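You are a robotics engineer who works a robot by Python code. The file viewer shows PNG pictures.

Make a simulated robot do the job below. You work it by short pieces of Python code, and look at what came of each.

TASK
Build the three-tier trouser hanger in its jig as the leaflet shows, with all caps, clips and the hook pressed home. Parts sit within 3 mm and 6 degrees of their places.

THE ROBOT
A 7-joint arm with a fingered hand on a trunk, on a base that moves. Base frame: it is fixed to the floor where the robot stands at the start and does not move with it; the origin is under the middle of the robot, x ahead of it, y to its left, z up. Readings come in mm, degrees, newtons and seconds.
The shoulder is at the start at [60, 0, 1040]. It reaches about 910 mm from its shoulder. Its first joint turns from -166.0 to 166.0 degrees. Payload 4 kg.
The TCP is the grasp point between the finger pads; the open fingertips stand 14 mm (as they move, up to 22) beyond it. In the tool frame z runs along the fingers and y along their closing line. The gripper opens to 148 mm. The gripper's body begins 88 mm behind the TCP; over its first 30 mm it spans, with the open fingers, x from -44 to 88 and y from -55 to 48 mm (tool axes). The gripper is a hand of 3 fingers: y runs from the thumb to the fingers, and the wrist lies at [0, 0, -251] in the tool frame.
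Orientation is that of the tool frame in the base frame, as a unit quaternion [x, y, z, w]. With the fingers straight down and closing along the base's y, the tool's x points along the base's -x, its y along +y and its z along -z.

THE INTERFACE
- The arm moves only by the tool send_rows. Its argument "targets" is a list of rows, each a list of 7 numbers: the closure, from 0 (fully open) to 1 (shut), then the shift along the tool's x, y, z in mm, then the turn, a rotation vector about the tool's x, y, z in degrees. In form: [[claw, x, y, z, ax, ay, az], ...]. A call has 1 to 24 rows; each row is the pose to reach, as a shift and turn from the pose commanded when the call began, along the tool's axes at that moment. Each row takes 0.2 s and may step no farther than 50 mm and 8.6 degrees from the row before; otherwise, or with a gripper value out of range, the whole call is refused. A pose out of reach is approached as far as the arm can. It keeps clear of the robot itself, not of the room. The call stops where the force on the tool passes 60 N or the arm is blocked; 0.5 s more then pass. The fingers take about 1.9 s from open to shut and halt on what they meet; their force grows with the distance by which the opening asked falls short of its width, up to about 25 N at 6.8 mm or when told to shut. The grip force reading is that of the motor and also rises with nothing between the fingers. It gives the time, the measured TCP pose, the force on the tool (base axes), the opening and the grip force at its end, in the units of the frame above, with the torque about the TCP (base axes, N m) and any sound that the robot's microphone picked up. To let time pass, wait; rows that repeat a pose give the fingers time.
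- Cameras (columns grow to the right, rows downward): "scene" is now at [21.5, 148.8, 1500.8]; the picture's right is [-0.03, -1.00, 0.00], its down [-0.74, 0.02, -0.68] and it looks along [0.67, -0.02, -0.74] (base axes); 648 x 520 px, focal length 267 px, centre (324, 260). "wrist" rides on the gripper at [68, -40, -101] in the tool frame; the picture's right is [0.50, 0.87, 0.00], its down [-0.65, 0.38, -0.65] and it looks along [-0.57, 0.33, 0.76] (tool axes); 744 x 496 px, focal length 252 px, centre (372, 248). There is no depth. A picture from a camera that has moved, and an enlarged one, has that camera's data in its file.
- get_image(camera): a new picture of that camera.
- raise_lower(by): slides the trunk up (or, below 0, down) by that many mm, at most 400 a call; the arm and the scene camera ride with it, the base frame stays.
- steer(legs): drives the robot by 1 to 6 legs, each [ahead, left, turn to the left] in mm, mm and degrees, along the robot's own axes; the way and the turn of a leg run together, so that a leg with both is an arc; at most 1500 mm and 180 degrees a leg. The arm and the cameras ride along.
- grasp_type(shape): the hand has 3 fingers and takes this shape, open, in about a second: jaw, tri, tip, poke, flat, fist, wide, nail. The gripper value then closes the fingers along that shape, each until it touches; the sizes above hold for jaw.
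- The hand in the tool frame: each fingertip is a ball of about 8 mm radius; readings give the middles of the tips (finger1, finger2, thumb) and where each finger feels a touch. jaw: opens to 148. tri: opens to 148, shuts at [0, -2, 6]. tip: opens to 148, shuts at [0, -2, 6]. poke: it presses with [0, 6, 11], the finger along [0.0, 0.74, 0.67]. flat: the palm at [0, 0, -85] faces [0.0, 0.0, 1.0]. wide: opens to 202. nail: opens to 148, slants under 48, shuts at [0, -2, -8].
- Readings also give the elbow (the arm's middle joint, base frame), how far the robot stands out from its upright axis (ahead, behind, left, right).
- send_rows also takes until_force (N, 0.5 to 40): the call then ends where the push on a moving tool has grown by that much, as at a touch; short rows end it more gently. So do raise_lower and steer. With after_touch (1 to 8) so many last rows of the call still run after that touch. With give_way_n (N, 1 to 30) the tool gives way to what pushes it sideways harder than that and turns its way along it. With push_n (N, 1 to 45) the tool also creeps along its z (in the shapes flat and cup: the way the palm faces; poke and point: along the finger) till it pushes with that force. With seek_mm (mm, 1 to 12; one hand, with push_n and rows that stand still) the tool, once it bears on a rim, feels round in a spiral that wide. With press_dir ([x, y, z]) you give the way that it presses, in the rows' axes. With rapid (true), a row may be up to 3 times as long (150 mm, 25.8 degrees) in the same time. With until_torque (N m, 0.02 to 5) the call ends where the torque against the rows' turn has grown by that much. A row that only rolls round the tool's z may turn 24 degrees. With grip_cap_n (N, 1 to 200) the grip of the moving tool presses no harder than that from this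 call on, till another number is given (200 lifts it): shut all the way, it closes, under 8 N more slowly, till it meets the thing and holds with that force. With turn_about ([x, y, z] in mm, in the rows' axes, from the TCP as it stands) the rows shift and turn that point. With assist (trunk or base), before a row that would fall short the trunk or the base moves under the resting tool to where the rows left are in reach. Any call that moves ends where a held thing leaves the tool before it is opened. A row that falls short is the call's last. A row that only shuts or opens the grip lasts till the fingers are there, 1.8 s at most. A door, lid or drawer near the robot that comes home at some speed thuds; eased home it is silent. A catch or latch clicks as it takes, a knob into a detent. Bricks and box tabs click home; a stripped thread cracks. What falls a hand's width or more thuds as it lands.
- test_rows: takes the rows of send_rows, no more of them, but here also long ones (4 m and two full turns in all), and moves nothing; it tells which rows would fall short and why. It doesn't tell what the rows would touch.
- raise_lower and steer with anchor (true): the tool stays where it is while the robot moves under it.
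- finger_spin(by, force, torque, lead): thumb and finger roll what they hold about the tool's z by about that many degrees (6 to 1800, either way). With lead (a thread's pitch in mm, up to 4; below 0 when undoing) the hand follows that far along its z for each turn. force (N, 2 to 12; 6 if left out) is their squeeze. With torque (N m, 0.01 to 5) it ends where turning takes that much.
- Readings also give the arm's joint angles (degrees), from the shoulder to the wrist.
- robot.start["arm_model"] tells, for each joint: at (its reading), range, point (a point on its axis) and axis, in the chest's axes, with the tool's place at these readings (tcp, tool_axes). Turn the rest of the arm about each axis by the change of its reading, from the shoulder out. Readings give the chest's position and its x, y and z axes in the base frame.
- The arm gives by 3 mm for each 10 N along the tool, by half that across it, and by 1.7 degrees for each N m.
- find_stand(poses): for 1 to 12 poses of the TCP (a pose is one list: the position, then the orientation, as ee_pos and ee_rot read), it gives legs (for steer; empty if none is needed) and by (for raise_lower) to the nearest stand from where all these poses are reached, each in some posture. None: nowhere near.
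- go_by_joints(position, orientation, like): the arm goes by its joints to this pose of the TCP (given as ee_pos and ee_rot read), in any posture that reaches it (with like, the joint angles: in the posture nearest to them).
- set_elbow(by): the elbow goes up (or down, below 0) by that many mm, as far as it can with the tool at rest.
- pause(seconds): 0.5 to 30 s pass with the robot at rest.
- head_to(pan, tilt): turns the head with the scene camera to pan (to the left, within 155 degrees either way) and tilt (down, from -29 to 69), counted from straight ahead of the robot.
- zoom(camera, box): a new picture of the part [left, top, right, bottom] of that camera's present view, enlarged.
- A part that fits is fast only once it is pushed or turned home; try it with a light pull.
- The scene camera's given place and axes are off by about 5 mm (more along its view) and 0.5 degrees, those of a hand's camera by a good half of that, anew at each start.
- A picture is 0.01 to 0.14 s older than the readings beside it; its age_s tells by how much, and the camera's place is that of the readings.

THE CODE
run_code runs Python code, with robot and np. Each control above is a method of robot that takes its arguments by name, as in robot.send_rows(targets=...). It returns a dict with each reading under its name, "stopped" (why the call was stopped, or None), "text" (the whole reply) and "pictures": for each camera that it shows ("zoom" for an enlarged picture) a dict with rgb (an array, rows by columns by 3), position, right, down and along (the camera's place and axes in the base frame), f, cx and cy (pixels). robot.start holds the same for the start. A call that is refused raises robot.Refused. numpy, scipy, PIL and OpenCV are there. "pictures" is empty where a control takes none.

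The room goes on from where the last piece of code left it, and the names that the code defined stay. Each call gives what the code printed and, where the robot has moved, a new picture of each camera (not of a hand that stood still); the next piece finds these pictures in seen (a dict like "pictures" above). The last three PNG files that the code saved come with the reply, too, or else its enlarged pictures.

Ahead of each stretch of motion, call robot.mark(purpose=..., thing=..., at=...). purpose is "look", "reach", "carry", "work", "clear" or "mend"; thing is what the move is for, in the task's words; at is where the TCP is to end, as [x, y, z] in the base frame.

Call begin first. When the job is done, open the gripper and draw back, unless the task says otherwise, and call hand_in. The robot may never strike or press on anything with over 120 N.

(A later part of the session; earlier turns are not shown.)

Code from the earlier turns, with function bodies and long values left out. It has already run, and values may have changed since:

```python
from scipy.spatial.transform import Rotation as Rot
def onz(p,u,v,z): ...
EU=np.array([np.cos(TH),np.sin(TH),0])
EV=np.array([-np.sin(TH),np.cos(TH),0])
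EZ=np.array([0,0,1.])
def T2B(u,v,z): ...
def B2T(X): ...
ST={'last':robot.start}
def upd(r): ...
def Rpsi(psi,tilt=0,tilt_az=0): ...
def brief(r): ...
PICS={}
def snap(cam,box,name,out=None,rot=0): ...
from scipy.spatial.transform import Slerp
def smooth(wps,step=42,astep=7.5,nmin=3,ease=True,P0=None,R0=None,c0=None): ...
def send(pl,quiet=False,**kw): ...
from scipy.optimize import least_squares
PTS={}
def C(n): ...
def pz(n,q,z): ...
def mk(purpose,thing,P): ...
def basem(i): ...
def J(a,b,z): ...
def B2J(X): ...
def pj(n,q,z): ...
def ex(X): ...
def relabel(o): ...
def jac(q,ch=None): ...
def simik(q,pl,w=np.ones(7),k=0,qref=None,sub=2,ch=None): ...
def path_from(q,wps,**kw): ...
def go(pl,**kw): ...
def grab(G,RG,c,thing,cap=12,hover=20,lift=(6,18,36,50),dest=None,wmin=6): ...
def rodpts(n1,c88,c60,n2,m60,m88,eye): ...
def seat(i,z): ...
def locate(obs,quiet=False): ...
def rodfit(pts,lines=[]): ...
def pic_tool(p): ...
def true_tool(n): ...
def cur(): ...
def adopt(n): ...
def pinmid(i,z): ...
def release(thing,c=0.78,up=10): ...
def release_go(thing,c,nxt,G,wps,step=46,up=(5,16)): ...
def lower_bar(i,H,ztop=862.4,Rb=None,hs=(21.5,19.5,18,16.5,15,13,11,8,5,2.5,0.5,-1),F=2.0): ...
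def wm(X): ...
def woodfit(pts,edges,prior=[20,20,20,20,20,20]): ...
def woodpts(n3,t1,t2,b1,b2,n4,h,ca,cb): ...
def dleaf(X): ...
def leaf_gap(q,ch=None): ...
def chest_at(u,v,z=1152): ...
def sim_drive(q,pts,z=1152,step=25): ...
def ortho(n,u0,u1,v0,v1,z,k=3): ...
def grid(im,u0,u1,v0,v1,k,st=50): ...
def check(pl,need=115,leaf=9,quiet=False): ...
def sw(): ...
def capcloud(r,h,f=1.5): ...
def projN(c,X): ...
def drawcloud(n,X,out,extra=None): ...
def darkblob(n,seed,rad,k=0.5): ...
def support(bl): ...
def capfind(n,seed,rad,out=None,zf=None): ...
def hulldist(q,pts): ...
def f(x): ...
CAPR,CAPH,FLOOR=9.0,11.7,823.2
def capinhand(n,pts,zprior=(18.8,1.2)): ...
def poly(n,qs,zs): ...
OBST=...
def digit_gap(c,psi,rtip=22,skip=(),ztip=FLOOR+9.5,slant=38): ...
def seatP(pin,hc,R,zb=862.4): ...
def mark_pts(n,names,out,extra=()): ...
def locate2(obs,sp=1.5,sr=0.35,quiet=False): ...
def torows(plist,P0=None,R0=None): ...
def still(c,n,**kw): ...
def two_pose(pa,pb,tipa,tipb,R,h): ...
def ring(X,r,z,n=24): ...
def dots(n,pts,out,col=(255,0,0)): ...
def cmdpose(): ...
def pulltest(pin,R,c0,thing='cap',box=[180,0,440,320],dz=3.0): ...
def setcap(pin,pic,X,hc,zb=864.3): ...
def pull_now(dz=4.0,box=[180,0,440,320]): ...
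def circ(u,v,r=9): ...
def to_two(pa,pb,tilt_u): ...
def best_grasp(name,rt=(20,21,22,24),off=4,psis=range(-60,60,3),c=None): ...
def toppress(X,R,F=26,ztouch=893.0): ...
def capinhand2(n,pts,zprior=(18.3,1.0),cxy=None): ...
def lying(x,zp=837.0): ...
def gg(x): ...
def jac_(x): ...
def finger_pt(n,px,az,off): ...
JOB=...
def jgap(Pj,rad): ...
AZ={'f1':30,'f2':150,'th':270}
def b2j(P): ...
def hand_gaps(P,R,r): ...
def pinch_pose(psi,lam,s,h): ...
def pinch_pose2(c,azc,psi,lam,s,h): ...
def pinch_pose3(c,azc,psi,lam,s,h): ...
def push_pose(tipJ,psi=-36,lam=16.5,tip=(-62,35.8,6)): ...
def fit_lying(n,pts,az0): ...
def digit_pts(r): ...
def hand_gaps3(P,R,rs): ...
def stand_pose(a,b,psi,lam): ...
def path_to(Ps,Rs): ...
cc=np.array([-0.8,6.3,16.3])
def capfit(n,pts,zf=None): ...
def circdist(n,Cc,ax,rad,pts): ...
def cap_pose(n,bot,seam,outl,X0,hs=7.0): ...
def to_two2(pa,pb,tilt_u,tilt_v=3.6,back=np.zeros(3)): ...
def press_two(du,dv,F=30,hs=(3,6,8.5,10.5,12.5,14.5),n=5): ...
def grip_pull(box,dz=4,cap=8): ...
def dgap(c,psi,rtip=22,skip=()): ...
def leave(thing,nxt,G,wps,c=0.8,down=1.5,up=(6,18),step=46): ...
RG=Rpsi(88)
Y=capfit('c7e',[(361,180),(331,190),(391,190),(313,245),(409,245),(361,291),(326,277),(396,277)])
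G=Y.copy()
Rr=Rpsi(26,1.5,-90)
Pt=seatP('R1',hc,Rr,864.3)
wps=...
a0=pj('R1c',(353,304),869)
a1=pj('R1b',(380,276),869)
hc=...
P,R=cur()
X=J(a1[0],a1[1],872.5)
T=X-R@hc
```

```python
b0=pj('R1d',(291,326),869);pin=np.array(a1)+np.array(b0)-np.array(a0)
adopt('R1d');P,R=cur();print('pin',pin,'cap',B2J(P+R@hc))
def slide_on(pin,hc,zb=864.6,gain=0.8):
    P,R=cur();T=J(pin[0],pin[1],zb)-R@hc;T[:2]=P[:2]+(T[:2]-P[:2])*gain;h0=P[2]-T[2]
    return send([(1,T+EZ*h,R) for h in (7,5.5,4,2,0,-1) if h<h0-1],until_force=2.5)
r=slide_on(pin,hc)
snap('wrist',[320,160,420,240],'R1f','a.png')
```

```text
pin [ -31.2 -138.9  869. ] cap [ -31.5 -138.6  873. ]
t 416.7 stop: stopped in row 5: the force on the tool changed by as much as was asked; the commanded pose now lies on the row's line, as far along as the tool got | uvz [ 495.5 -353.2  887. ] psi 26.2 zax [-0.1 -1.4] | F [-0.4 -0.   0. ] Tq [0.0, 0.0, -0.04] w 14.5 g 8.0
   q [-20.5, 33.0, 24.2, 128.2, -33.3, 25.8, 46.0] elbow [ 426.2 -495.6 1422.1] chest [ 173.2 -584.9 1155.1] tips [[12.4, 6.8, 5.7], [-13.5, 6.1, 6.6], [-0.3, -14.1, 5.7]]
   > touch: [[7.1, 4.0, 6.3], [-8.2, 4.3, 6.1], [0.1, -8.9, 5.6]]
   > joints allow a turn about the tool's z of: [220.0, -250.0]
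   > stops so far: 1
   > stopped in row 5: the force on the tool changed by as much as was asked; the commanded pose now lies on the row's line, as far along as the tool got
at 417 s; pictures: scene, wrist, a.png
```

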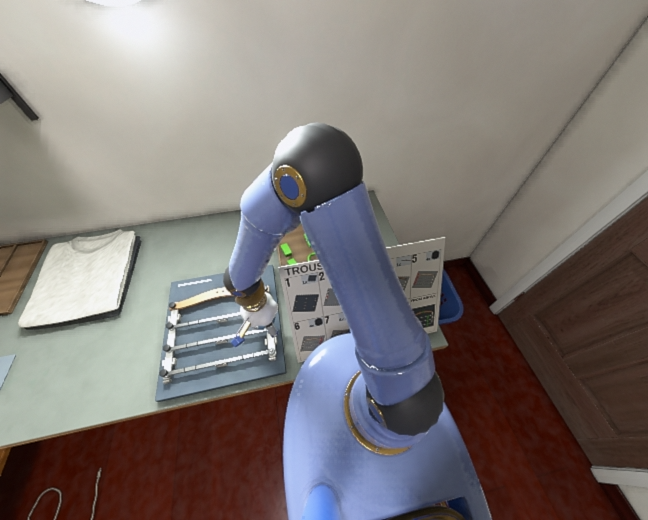

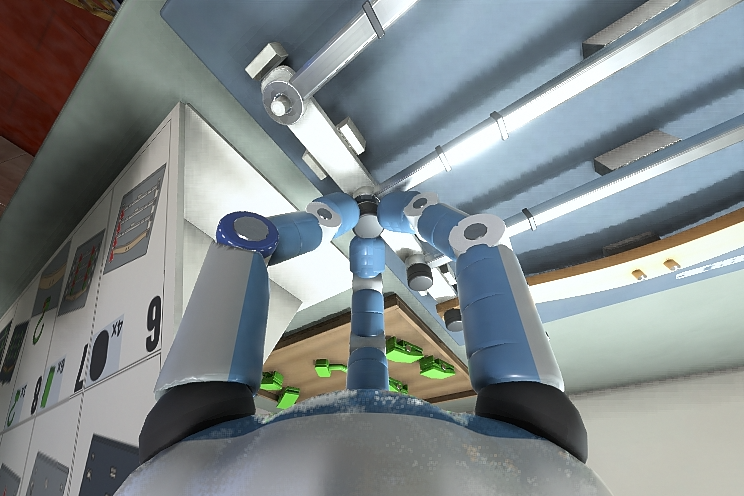

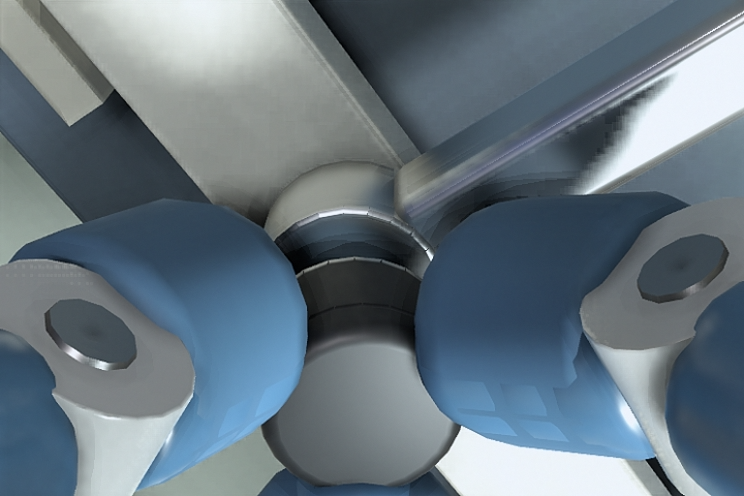

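```python
P,R=cur();T=P-EU*0.8-EV*0.8
r=send([(1,T-EZ*h,R) for h in (0.5,2,3.5,4.5)],until_force=3.5)
snap('wrist',[320,160,420,240],'R1f','a.png')
```

```text
t 417.7 stop: None | uvz [ 494.2 -355.3  883.3] psi 26.2 zax [-0.1 -1.2] | F [-1.2  0.8  0.8] Tq [0.02, 0.01, -0.02] w 14.1 g 8.7
   q [-21.0, 33.6, 23.5, 128.3, -33.8, 25.1, 46.5] elbow [ 427.3 -490.7 1415.6] chest [ 173.1 -584.9 1155.1] tips [[12.4, 6.8, 5.7], [-12.2, 6.2, 5.8], [-0.3, -14.1, 5.7]]
   > touch: [[7.5, 4.3, 6.0], [-8.2, 3.9, 5.8], [0.0, -8.9, 6.1]]
   > joints allow a turn about the tool's z of: [220.0, -250.0]
   > stops so far: 1
at 418 s; pictures: scene, wrist, a.png
```

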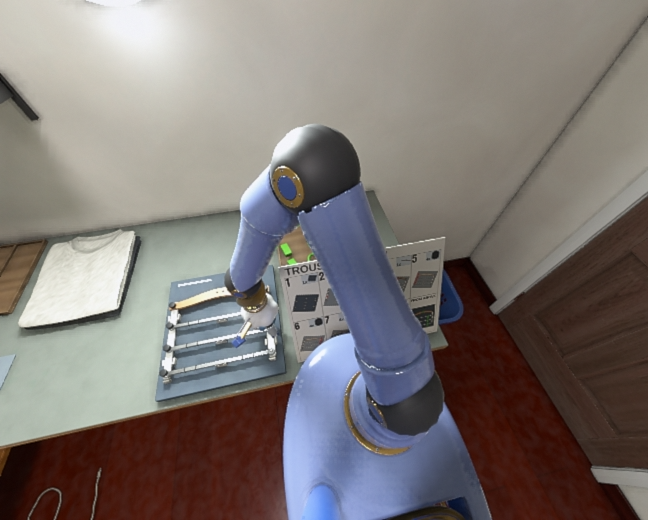

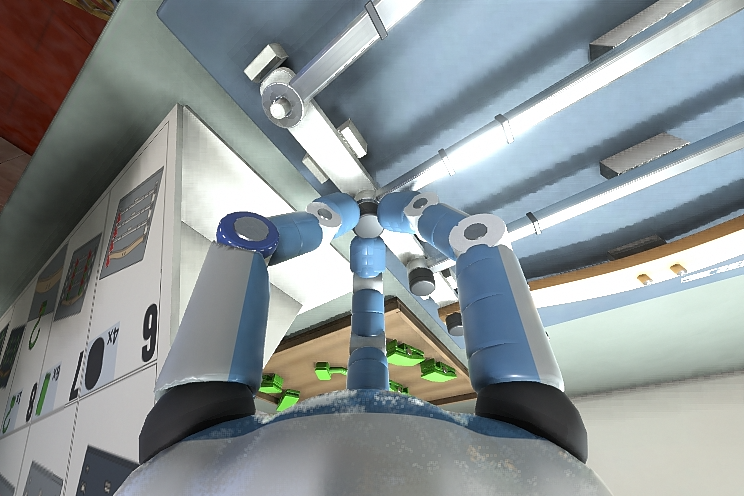

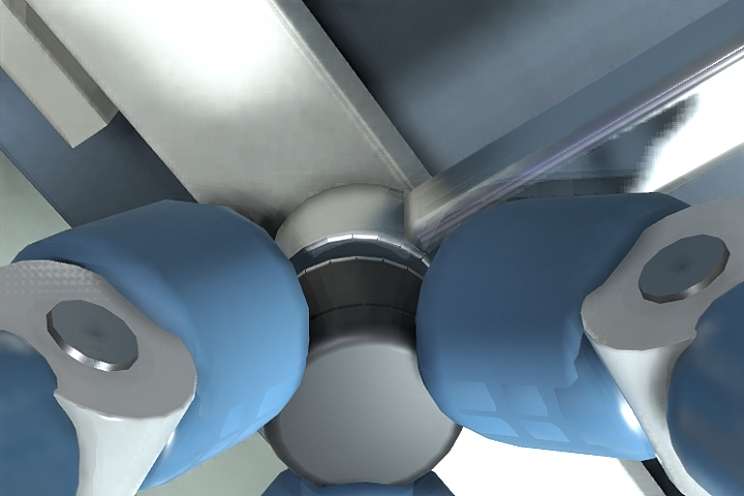

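```python
G=T2B(824.4,-720,852.5);RG=Rpsi(0)
wps=[(0.82,T2B(575,-325,916),Rpsi(24,1,-90)),(0.86,T2B(700,-390,916),Rpsi(14)),(0.92,T2B(800,-600,905),Rpsi(3)),(0.95,G+EZ*38+EV*12,RG),(0.96,G+EZ*24,RG)]
r=leave('cap','cap',G,wps,down=0,up=(6,20))
snap('wrist',[290,130,450,290],'c5c','a.png')
```

```text
rows 18 leaf gaps [101.  43.  15.  97.  27.] end swivel -20 end q [ 24.  65.  22.  60. -24.  59.  -1.] margins [140.  53. 119.  19. 130.  56. 126.] OK
rows 15 leaf gaps [101.  59.  27. 106.  37.] end swivel -20 end q [ 24.  65.  22.  60. -23.  59.  -1.] margins [140.  53. 119.  23. 134.  56. 130.] OK
t 423.4 stop: None | uvz [ 823.9 -721.7  876.3] psi 0.1 zax [-0.1  0.1] | F [-0.3  0.2  0.3] Tq [-0.0, -0.01, 0.0] w 6.1 g 0.1
   q [23.8, 64.8, 21.6, 60.6, -22.9, 58.4, -1.6] elbow [ 531.1 -703.4 1265.4] chest [ 173.8 -585.6 1154.9] tips [[10.0, 6.2, 6.8], [-8.7, 6.1, 5.7], [1.0, -11.2, 6.1]]
   > joints allow a turn about the tool's z of: [200.0, -180.0]
   > stops so far: 1
   swivel -19 leaf gaps [102.  89. 227. 230. 256.]
at 423 s; pictures: scene, wrist, a.png
```

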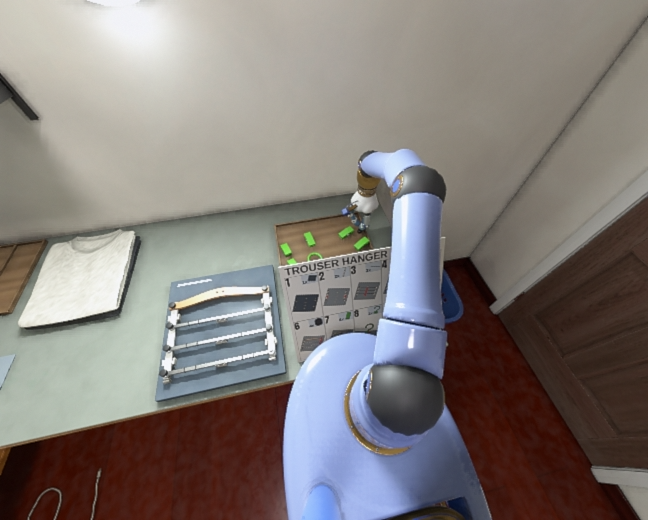

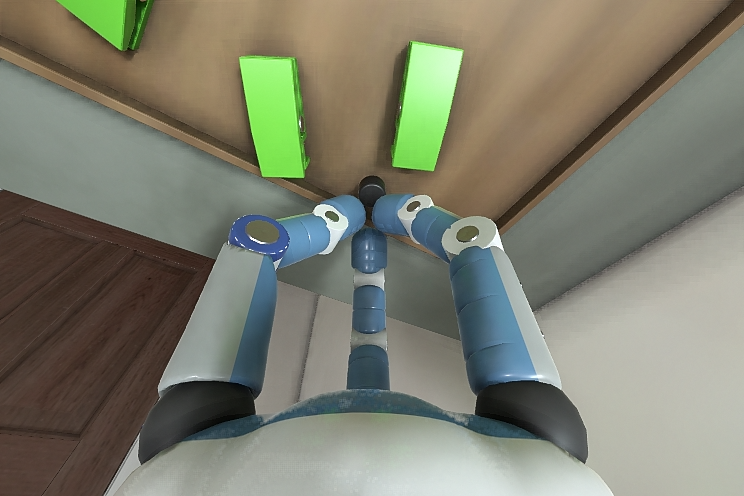

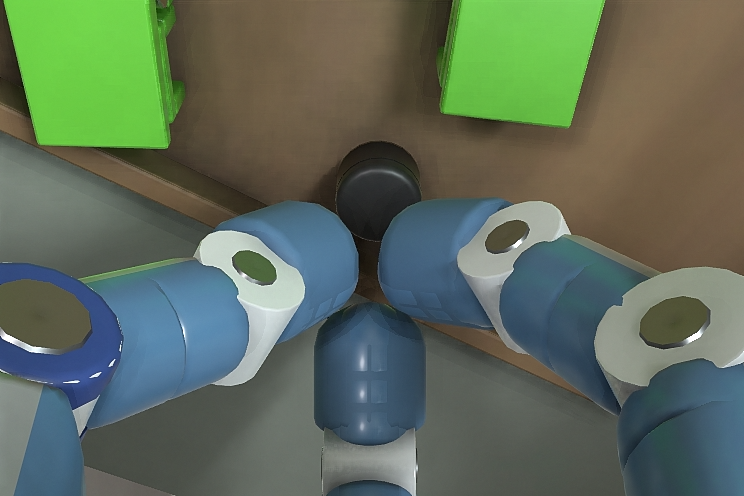

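```python
Y=capfit('c5c',[(378,141),(350,151),(406,151),(335,198),(422,195),(370,241),(347,228)])
snap('wrist',[215,30,345,195],'k5_v3');snap('wrist',[365,25,495,190],'k4_v3');snap('wrist',[40,0,180,70],'k6_v3')
adopt('c5c');G=Y.copy();G[2]=852.5
r=send([(0.96,G+EZ*h,RG) for h in (16,9,4,1.5,-0.5,-2.5,-4)],until_force=2.5)
P,R=cur();print(B2T(P))
if 849<P[2]<856 and 'touch:' in r['text']:
    d=T2B(859,-704,0)-Y*[1,1,0];mk('work','cap',P+d);Sl=Slerp([0,1],Rot.from_matrix([R,Rpsi(12)]))
    rows=torows([(0.96,P+(d@EU)*t*EU+(d@EV)*t**1.5*EV,Sl(t).as_matrix()) for t in (0.0,0.07,0.2,0.36,0.52,0.68,0.83,0.95,1)],P0=P,R0=R)
    r=upd(robot.send_rows(targets=rows,push_n=3));brief(r)
snap('wrist',[320,165,440,265],'c5d','a.png')
```

```text
cap [ 825.7 -721.5  823.2] [ 0.  -0.3  0.3 -0.4 -0.6 -0.3  0.4]
t 425.6 stop: stopped in row 7: the force on the tool changed by as much as was asked; the commanded pose now lies on the row's line, as far along as the tool got | uvz [ 826.6 -720.9  852. ] psi 0.1 zax [0.  0.2] | F [ 0.8 -0.5  0.5] Tq [0.01, -0.01, 0.05] w 6.3 g 0.1
   q [23.1, 68.0, 20.9, 58.6, -23.1, 57.0, -1.6] elbow [ 539.7 -698.5 1250.2] chest [ 173.7 -585.6 1154.9] tips [[10.0, 6.2, 6.8], [-10.2, 5.9, 6.3], [1.0, -11.2, 6.1]]
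   > touch: [-, -, [-0.8, -9.5, 13.4]]
   > joints allow a turn about the tool's z of: [200.0, -180.0]
   > stops so far: 1
   > stopped in row 7: the force on the tool changed by as much as was asked; the commanded pose now lies on the row's line, as far along as the tool got
[ 826.6 -721.3  851.7]
t 427.7 stop: None | uvz [ 859.2 -704.2  852. ] psi 12.0 zax [-0.2 -0.6] | F [-1.1 -0.8  3.3] Tq [-0.0, 0.07, 0.05] w 6.2 g 0.0
   q [18.8, 75.2, 22.7, 43.0, -24.9, 65.4, -13.3] elbow [ 551.8 -678.3 1209. ] chest [ 173.5 -585.7 1154.9] tips [[9.1, 4.3, 6.0], [-10.2, 5.9, 6.3], [1.0, -11.2, 6.1]]
   > touch: [-, -, [-0.4, -11.4, 13.6]]
   > joints allow a turn about the tool's z of: [200.0, -170.0]
   > stops so far: 1
at 428 s; pictures: scene, wrist, a.png
```

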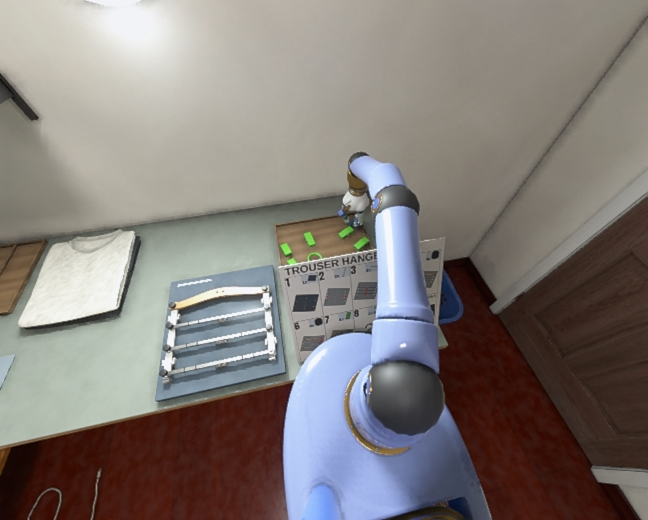

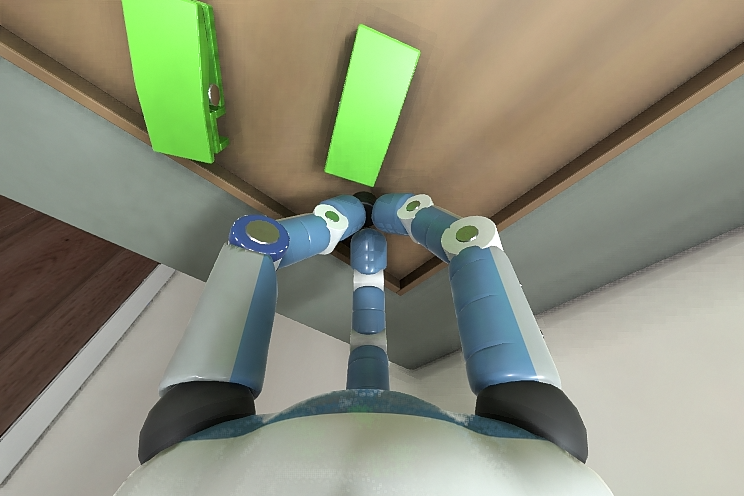

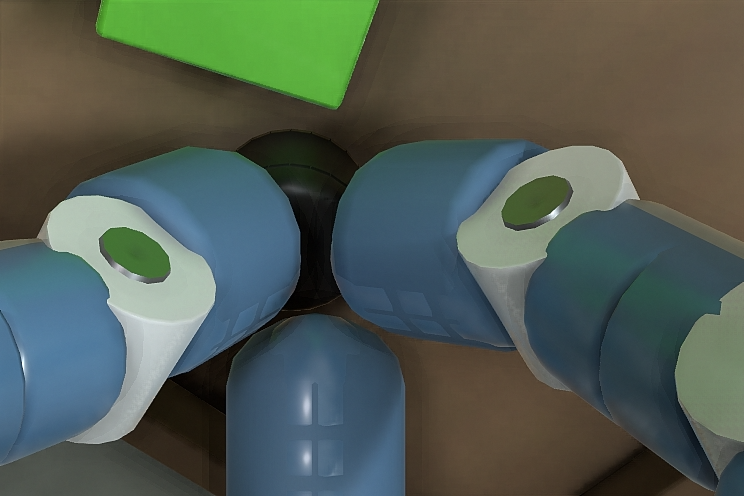

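```python
P,R=cur();RG=Rpsi(20);G=T2B(857,-705,841);mk('reach','cap',G)
r=send([(0.96,P+EZ*3,R),(0.88,G+EZ*16,Rpsi(16)),(0.81,G+EZ*16,RG),(0.81,G+EZ*16,RG)])
snap('wrist',[290,130,450,290],'c5e','a.png')
```

```text
t 428.9 stop: None | uvz [ 857.9 -703.1  854.8] psi 19.8 zax [0.4 0.3] | F [-0.4 -0.   0. ] Tq [0.01, -0.02, -0.02] w 27.6 g 0.0
   q [20.0, 74.1, 24.2, 45.1, -25.6, 64.3, -20.9] elbow [ 548.8 -683.3 1214.5] chest [ 173.8 -585.6 1154.9] tips [[19.0, 11.2, 6.4], [-19.4, 10.9, 6.0], [-0.3, -22.7, 6.5]]
   > joints allow a turn about the tool's z of: [210.0, -160.0]
   > stops so far: 1
at 429 s; pictures: scene, wrist, a.png
```

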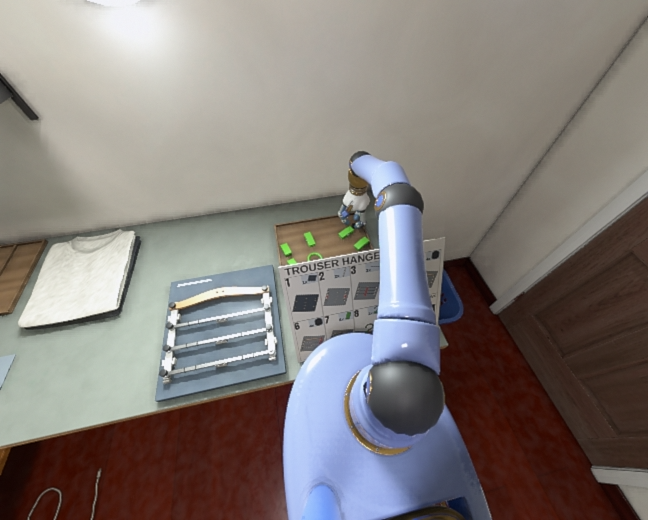

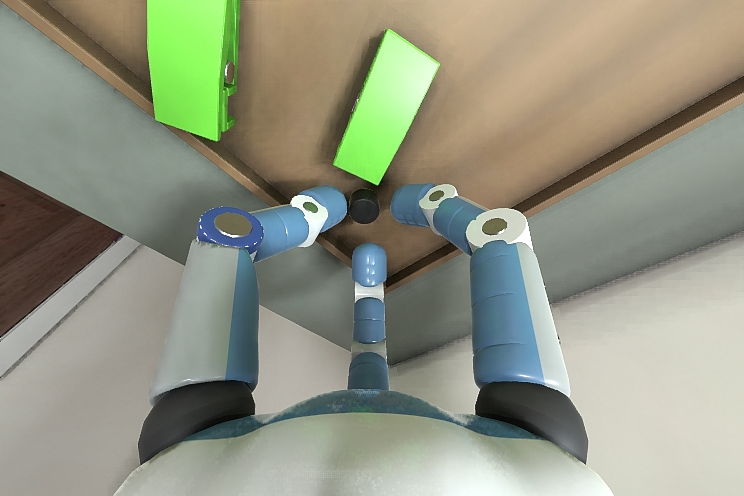

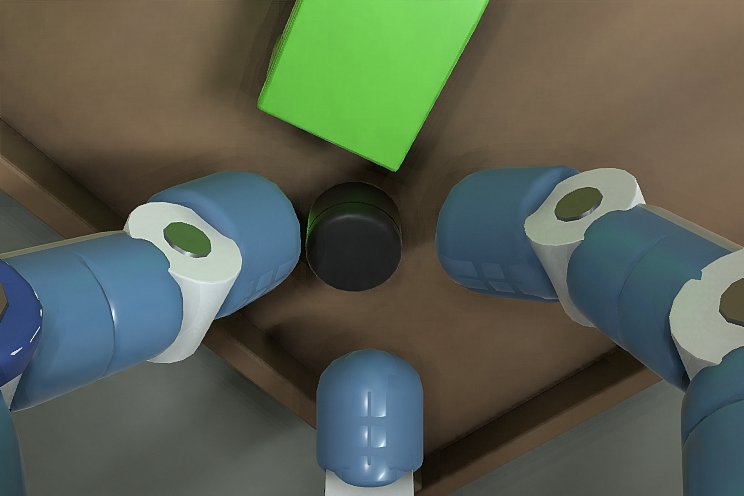

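```python
Y=capfit('c5e',[(354,181),(324,192),(385,191),(306,245),(402,243),(354,291),(320,278),(389,277)])
print('k4',pz('c5e',(258,106),845),pz('c5e',(397,171),845))
adopt('c5e');G=Y.copy();G[2]=840.5;print(dgap(B2T(G)[:2],20,22,skip=('c5',)))
Pt=PTS['R0'].copy();Pt[2]=882
r=grab(G,RG,0.81,'cap',cap=10,dest=Pt,lift=(6,18,36,58))
q=snap('wrist',[320,175,420,255],'c5h','a.png')
```

```text
cap [ 857.2 -705.7  823.2] [0.6 1.4 0.4 0.4 0.5 1.  0.7 1.4]
k4 [ 823.8 -694.9  845. ] [ 845. -686.  845.]
(np.float64(6.9), 'rimR')
t 430.5 stop: None | uvz [ 856.2 -704.3  841.5] psi 20.1 zax [-0.2  0.1] | F [-0.6 -0.6 -0.2] Tq [0.01, 0.02, 0.01] w 28.0 g 0.0
   q [19.8, 75.4, 23.8, 44.9, -25.8, 63.7, -21.1] elbow [ 554.7 -682.3 1207. ] chest [ 173.8 -585.6 1154.9] tips [[19.0, 11.2, 6.4], [-19.4, 10.9, 6.0], [-0.3, -22.7, 6.5]]
   > joints allow a turn about the tool's z of: [210.0, -160.0]
   > stops so far: 1
t 431.8 stop: None | uvz [ 856.2 -704.2  841.5] psi 20.1 zax [-0.2  0.1] | F [ 0.5  0.2 -0.8] Tq [0.02, -0.02, 0.01] w 13.7 g 10.2
   q [19.8, 75.4, 23.8, 44.9, -25.8, 63.7, -21.1] elbow [ 554.7 -682.3 1207. ] chest [ 173.8 -585.6 1154.9] tips [[13.4, 7.0, 4.9], [-11.3, 6.9, 5.3], [-0.2, -14.4, 5.4]]
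   > mean force: [-0.24, -0.05, 0.34]
   > touch: [[7.5, 4.4, 6.6], [-8.1, 4.8, 5.9], [0.3, -8.6, 6.7]]
   > joints allow a turn about the tool's z of: [210.0, -160.0]
   > stops so far: 1
t 433.2 stop: None | uvz [ 855.2 -704.8  899.1] psi 20.1 zax [-0.1  0.1] | F [-0.7 -0.8 -0.1] Tq [0.02, -0.01, 0.01] w 13.7 g 9.5
   q [20.3, 69.5, 24.2, 46.5, -24.5, 68.0, -21.4] elbow [ 544.9 -683.7 1240.2] chest [ 173.9 -585.7 1154.9] tips [[13.4, 7.0, 4.9], [-11.3, 6.9, 5.3], [-0.2, -14.4, 5.4]]
   > touch: [[7.5, 5.1, 6.4], [-8.0, 4.7, 6.5], [0.0, -7.4, 5.8]]
   > joints allow a turn about the tool's z of: [210.0, -160.0]
   > stops so far: 1
at 433 s; pictures: scene, wrist, a.png
```

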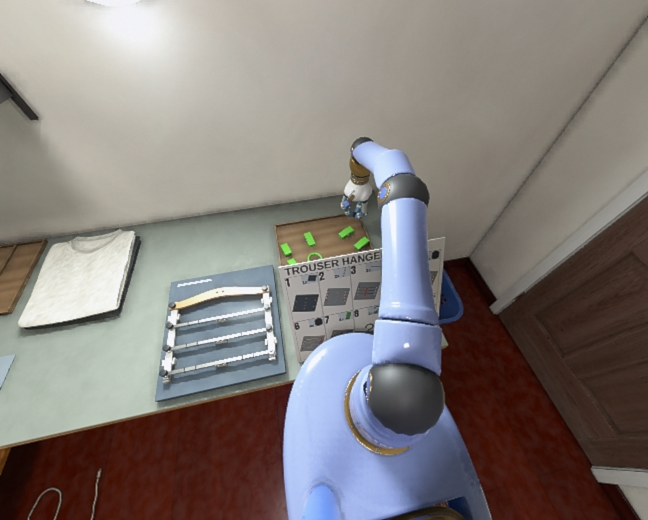

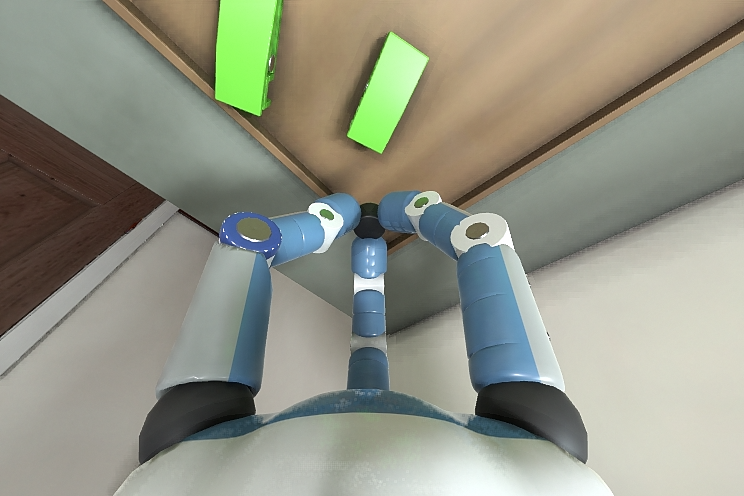

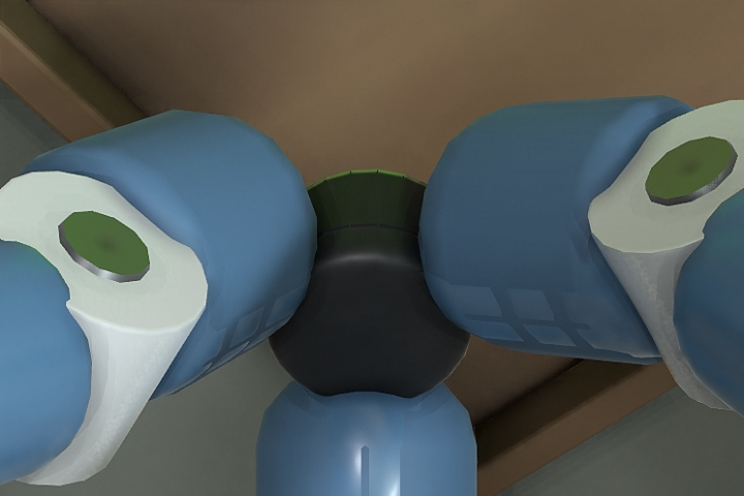

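```python
del OBST['c5']
hc,Qc=capinhand2('c5h',[(307,188),(330,176),(362,170),(395,173),(424,186),(268,338),(280,368),(470,333),(458,365)],zprior=(18.2,1))
Rr=Rpsi(32,1.5,-90);PTS['R0']=J(-97.2,-138.8,869.);PTS['R1']=J(-31.9,-138.8,869.)
Pt=seatP('R0',hc,Rr,864.3);print(B2T(Pt))
mk('carry','cap',Pt)
wps=[(1,T2B(775,-520,910),Rpsi(24)),(1,T2B(665,-355,916),Rpsi(28,0.7,-90)),(1,T2B(525,-322,916),Rpsi(31,1.5,-90)),(1,Pt+EZ*24+EV*10+EU*16,Rr),(1,Pt+EZ*18,Rr)]
r=go(smooth(wps,step=44))
snap('wrist',[320,160,420,240],'R0b');mark_pts('R0b',['R0'],'a.png',extra=[PTS['R0']-EZ*6.6])
snap('wrist',[370,235,470,315],'R0c','b.png')
```

```text
tips centre [ 1.1 -0.2] bottom centre [0.18, 0.45, 17.74] lean [-0.6 -2.7] res [ 0.1 -0.2 -0.1 -0.2  0.3  1.3 -0.9  1.1 -0.8 -0.5  0.8 -0.5 -0.1 -0.7]
[ 428.2 -356.5  882. ]
rows 17 leaf gaps [ 91.  75.  34. 100.  23.] end swivel -10 end q [-28.  26.  24. 138. -31.  22.  47.] margins [136.  51. 121.   9. 133.  50. 125.] OK
t 434.8 stop: stopped in row 7: the held thing left the tool; the commanded pose is now the measured one | uvz [ 785.8 -539.5  909.7] psi 23.7 zax [ 0.5 -0.3] | F [-0.7 -0.6 -0.1] Tq [0.01, -0.02, 0.02] w 1.5 g 0.0
   q [10.9, 53.2, 25.0, 79.8, -25.7, 52.2, -2.4] elbow [ 521.1 -621.3 1332.1] chest [ 171.  -584.4 1154.6] tips [[8.9, 4.2, 5.9], [-8.4, 4.7, 5.7], [0.2, -7.6, 5.7]]
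   > joints allow a turn about the tool's z of: [220.0, -190.0]
   > heard: thud
   > stops so far: 1
   > stopped in row 7: the held thing left the tool; the commanded pose is now the measured one
   swivel -20 leaf gaps [150. 126. 186. 157. 210.]
at 435 s; pictures: scene, wrist, a.png, b.png
```

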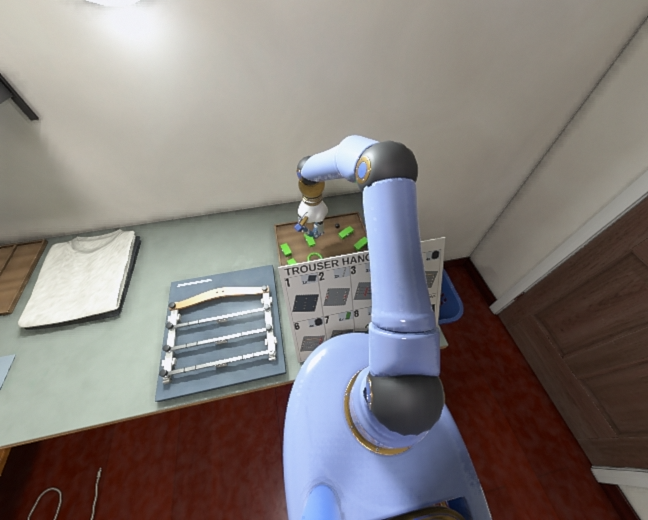

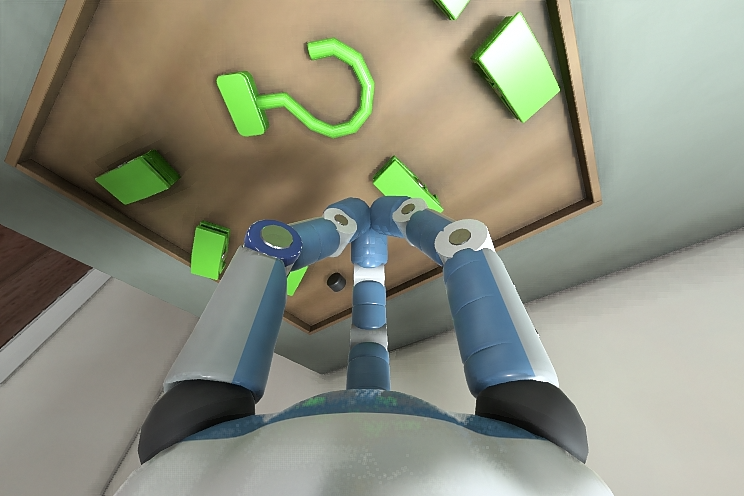

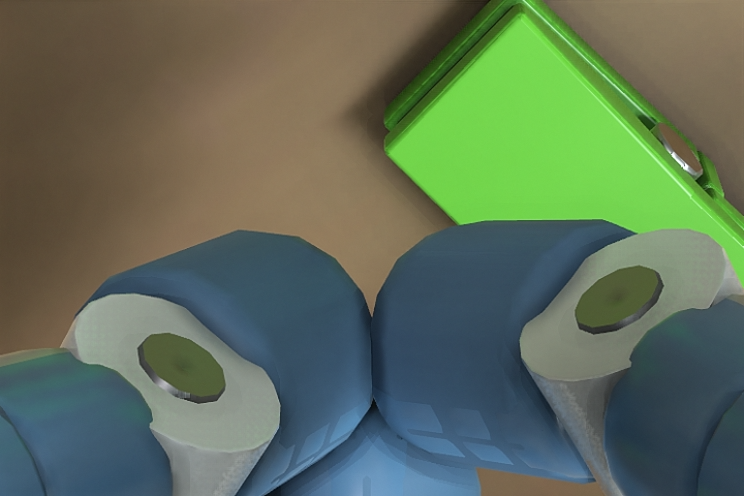

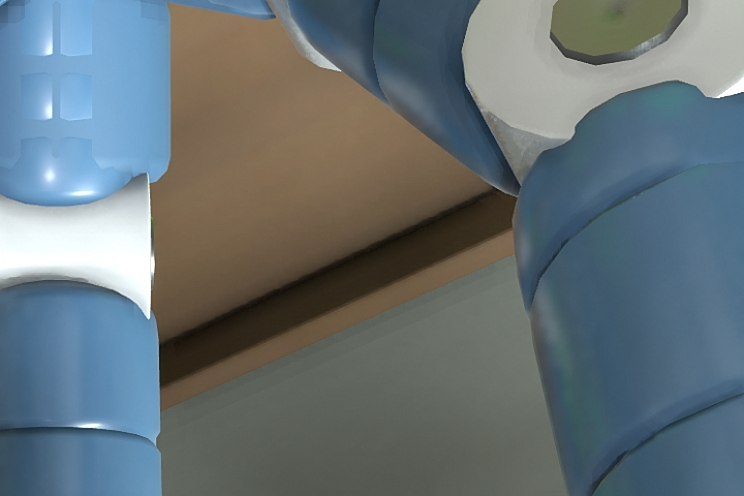

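```python
snap('wrist',[305,258,368,305],'d2a','a.png')
snap('scene',[320,210,365,246],'d2b','b.png')
snap('wrist',[200,20,400,160],'hook_v4','c.png');snap('wrist',[420,0,600,130],'k1_v4');snap('wrist',[80,135,250,290],'k56_v4')
```

```text
at 435 s; pictures: a.png, b.png, c.png
```

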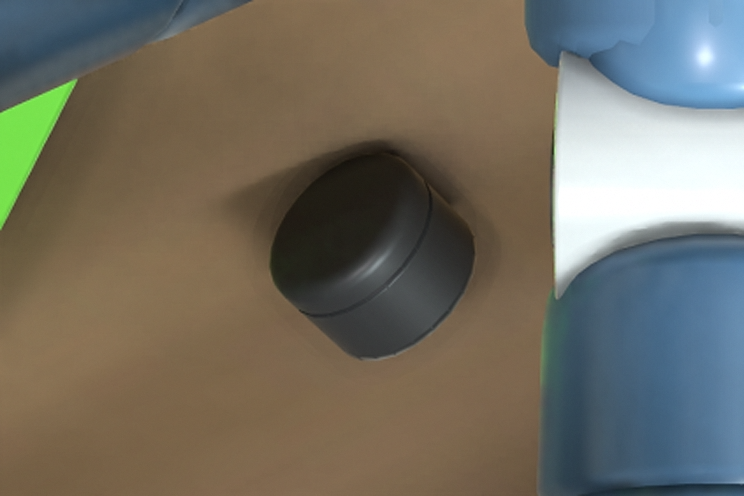

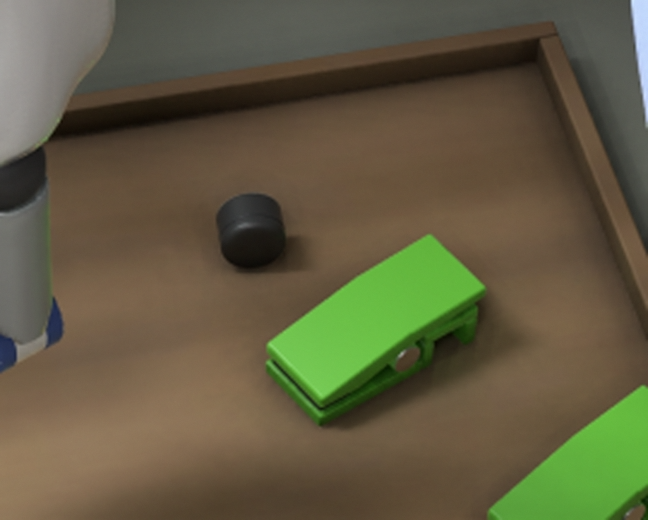

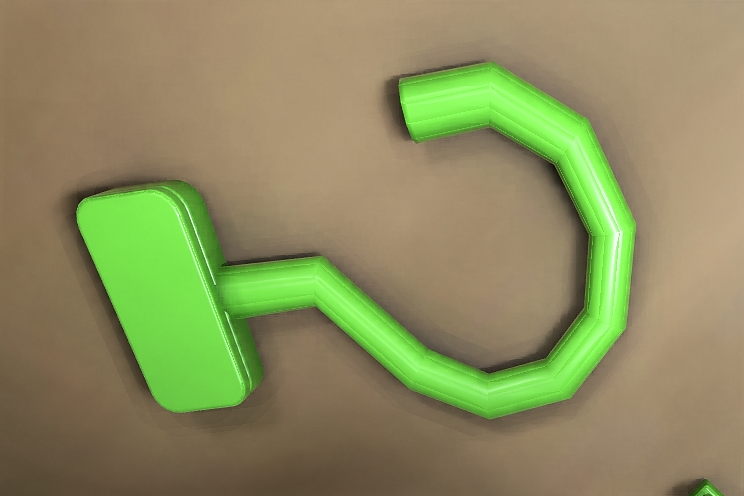

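```python
import inspect
r=robot.get_image(camera='wrist'); from PIL import Image
Image.fromarray(r['pictures']['wrist']['rgb']).resize((1488,992)).save('w.png')
r=robot.get_image(camera='scene'); Image.fromarray(r['pictures']['scene']['rgb']).resize((1296,1040)).save('s.png')
print(ST['last'].keys()); print(B2T(cur()[0]), ST['last']['fingertips'])
print(list(JOB.keys()), list(OBST.keys()), AZ)
```

```text
dict_keys(['stopped', 'text', 'time', 'ee_pos', 'ee_rot', 'ft_force', 'wrist_torque', 'width', 'grasp_force', 'shape', 'fingertips', 'joint angles', 'elbow', "joints allow a turn about the tool's z of", 'trunk travel left (down, up)', 'robot x, y, heading', 'stands out', 'chest position', 'chest axes', 'head pan, tilt', 'heard', 'stops so far', 'stopped in row 7', 'pictures'])
[ 785.9 -540.   909.4] [[8.9, 4.2, 5.9], [-8.4, 4.7, 5.7], [0.2, -7.6, 5.7]]
['bar', 'rod', 'col1', 'col2', 'rail', 'cradle', 'capR2', 'pinR3', 'stud', 's3'] ['k1', 'k3', 'k4', 'k5', 'k2', 'k6', 'hookbase', 'hook', 'rimL', 'rimN', 'rimR', 'rimF'] {'f1': 30, 'f2': 150, 'th': 270}
at 435 s; pictures: w.png, s.png
```

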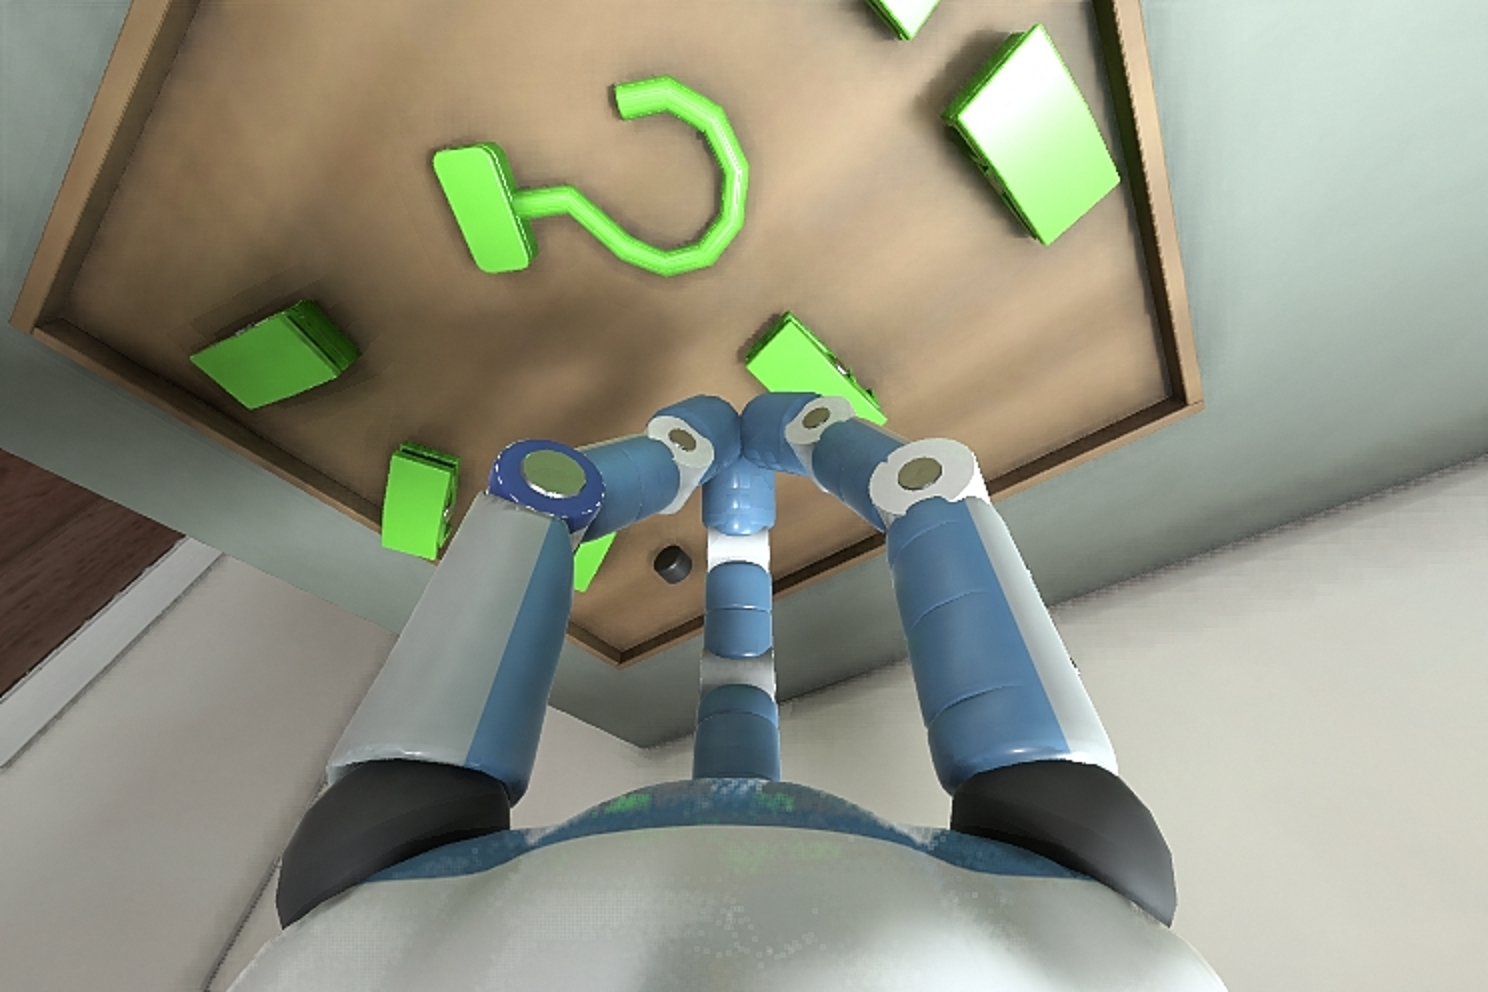

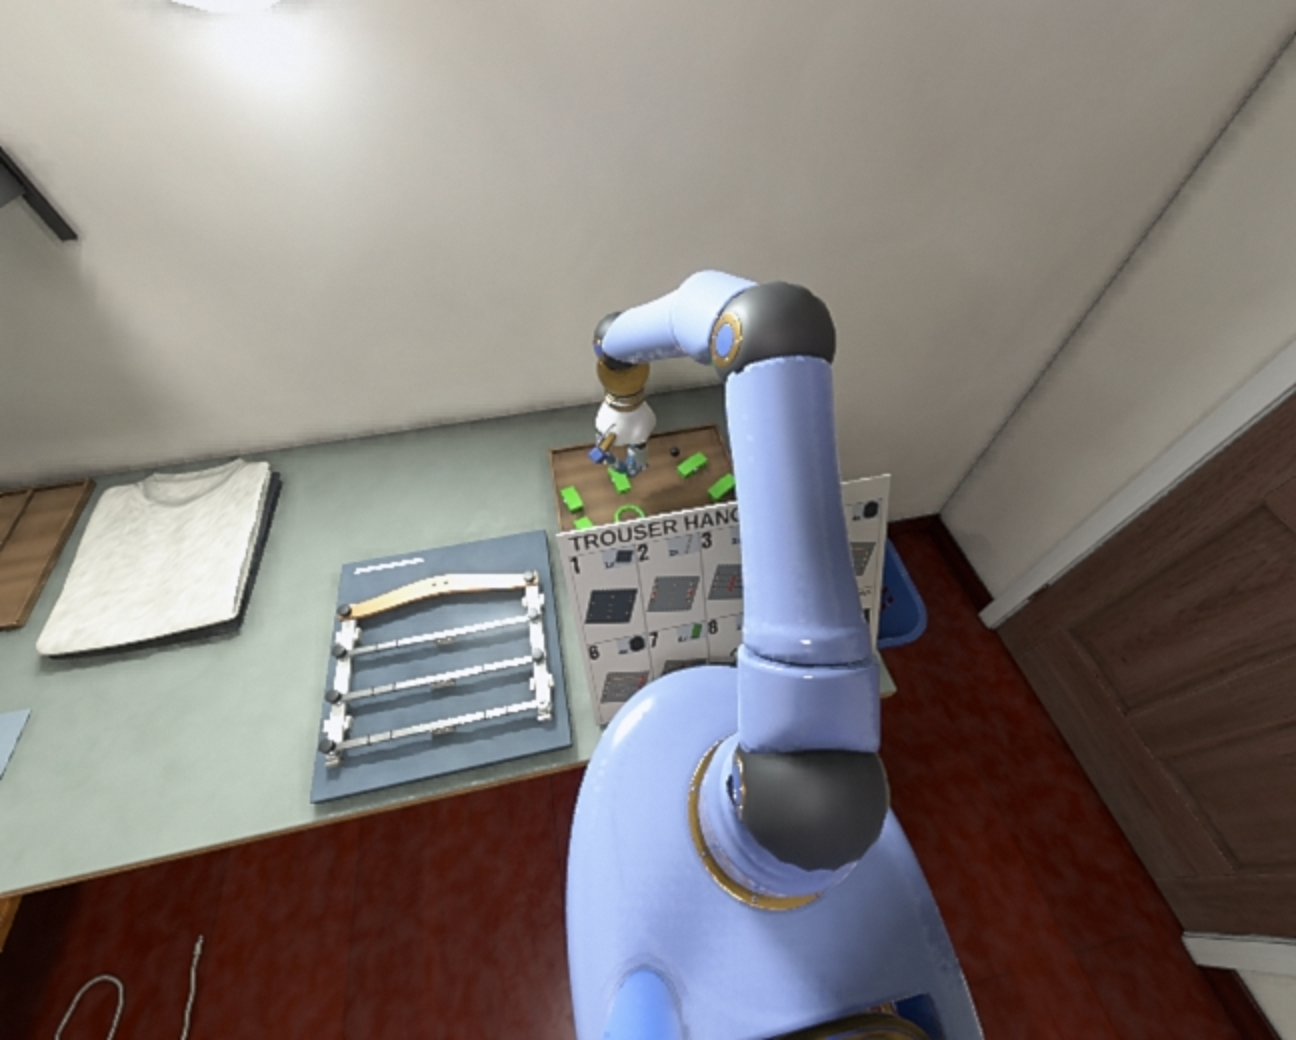

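```python
def fit_lying2(n,pts,az0,zp=None):
    zp=FLOOR if zp is None else zp
    pts=np.array(pts,float);X0=B2T(onz(C(n),*pts.mean(axis=0),zp+9))
    def gg(x): return hulldist(projN(C(n),lying(x,zp)),pts)
    def jac_(x): return np.column_stack([(gg(x+d)-gg(x-d))/0.1 for d in np.eye(3)*0.05])
    t=least_squares(gg,[X0[0],X0[1],az0],jac=jac_);print('lying cap',t.x,'res',t.fun);return t.x
pts=[(271,262),(290,212),(335,168),(385,153),(410,168),(473,232),(468,280),(430,335),(375,360),(350,355),(300,313),(277,290)]
for az0 in (150,180,210,240): x=fit_lying2('d2a',pts,az0)
print(CAPR,CAPH,cc)
dots('d2a',lying(x,FLOOR),'a.png')
Image.fromarray(PICS['d2b']['rgb'].astype(np.uint8)).save('b.png')
```

```text
lying cap [ 865.1 -642.4  177.8] res [ 0.9  0.4  1.  -1.1  0.5  2.1  1.3 -1.   1.1 -0.4  0.6  0.7]
lying cap [ 865.1 -642.4  177.8] res [ 0.9  0.4  1.  -1.1  0.5  2.1  1.3 -1.   1.1 -0.4  0.6  0.7]
lying cap [ 865.1 -642.4  177.8] res [ 0.9  0.4  1.  -1.1  0.5  2.1  1.3 -1.   1.1 -0.4  0.6  0.7]
lying cap [ 865.7 -642.7  288.3] res [-0.6 -3.6  0.7  0.4  7.1  2.7  5.  -5.4 -0.5  2.2  9.6  0.8]
9.0 11.7 [-0.8  6.3 16.3]
at 435 s; pictures: a.png, b.png
```

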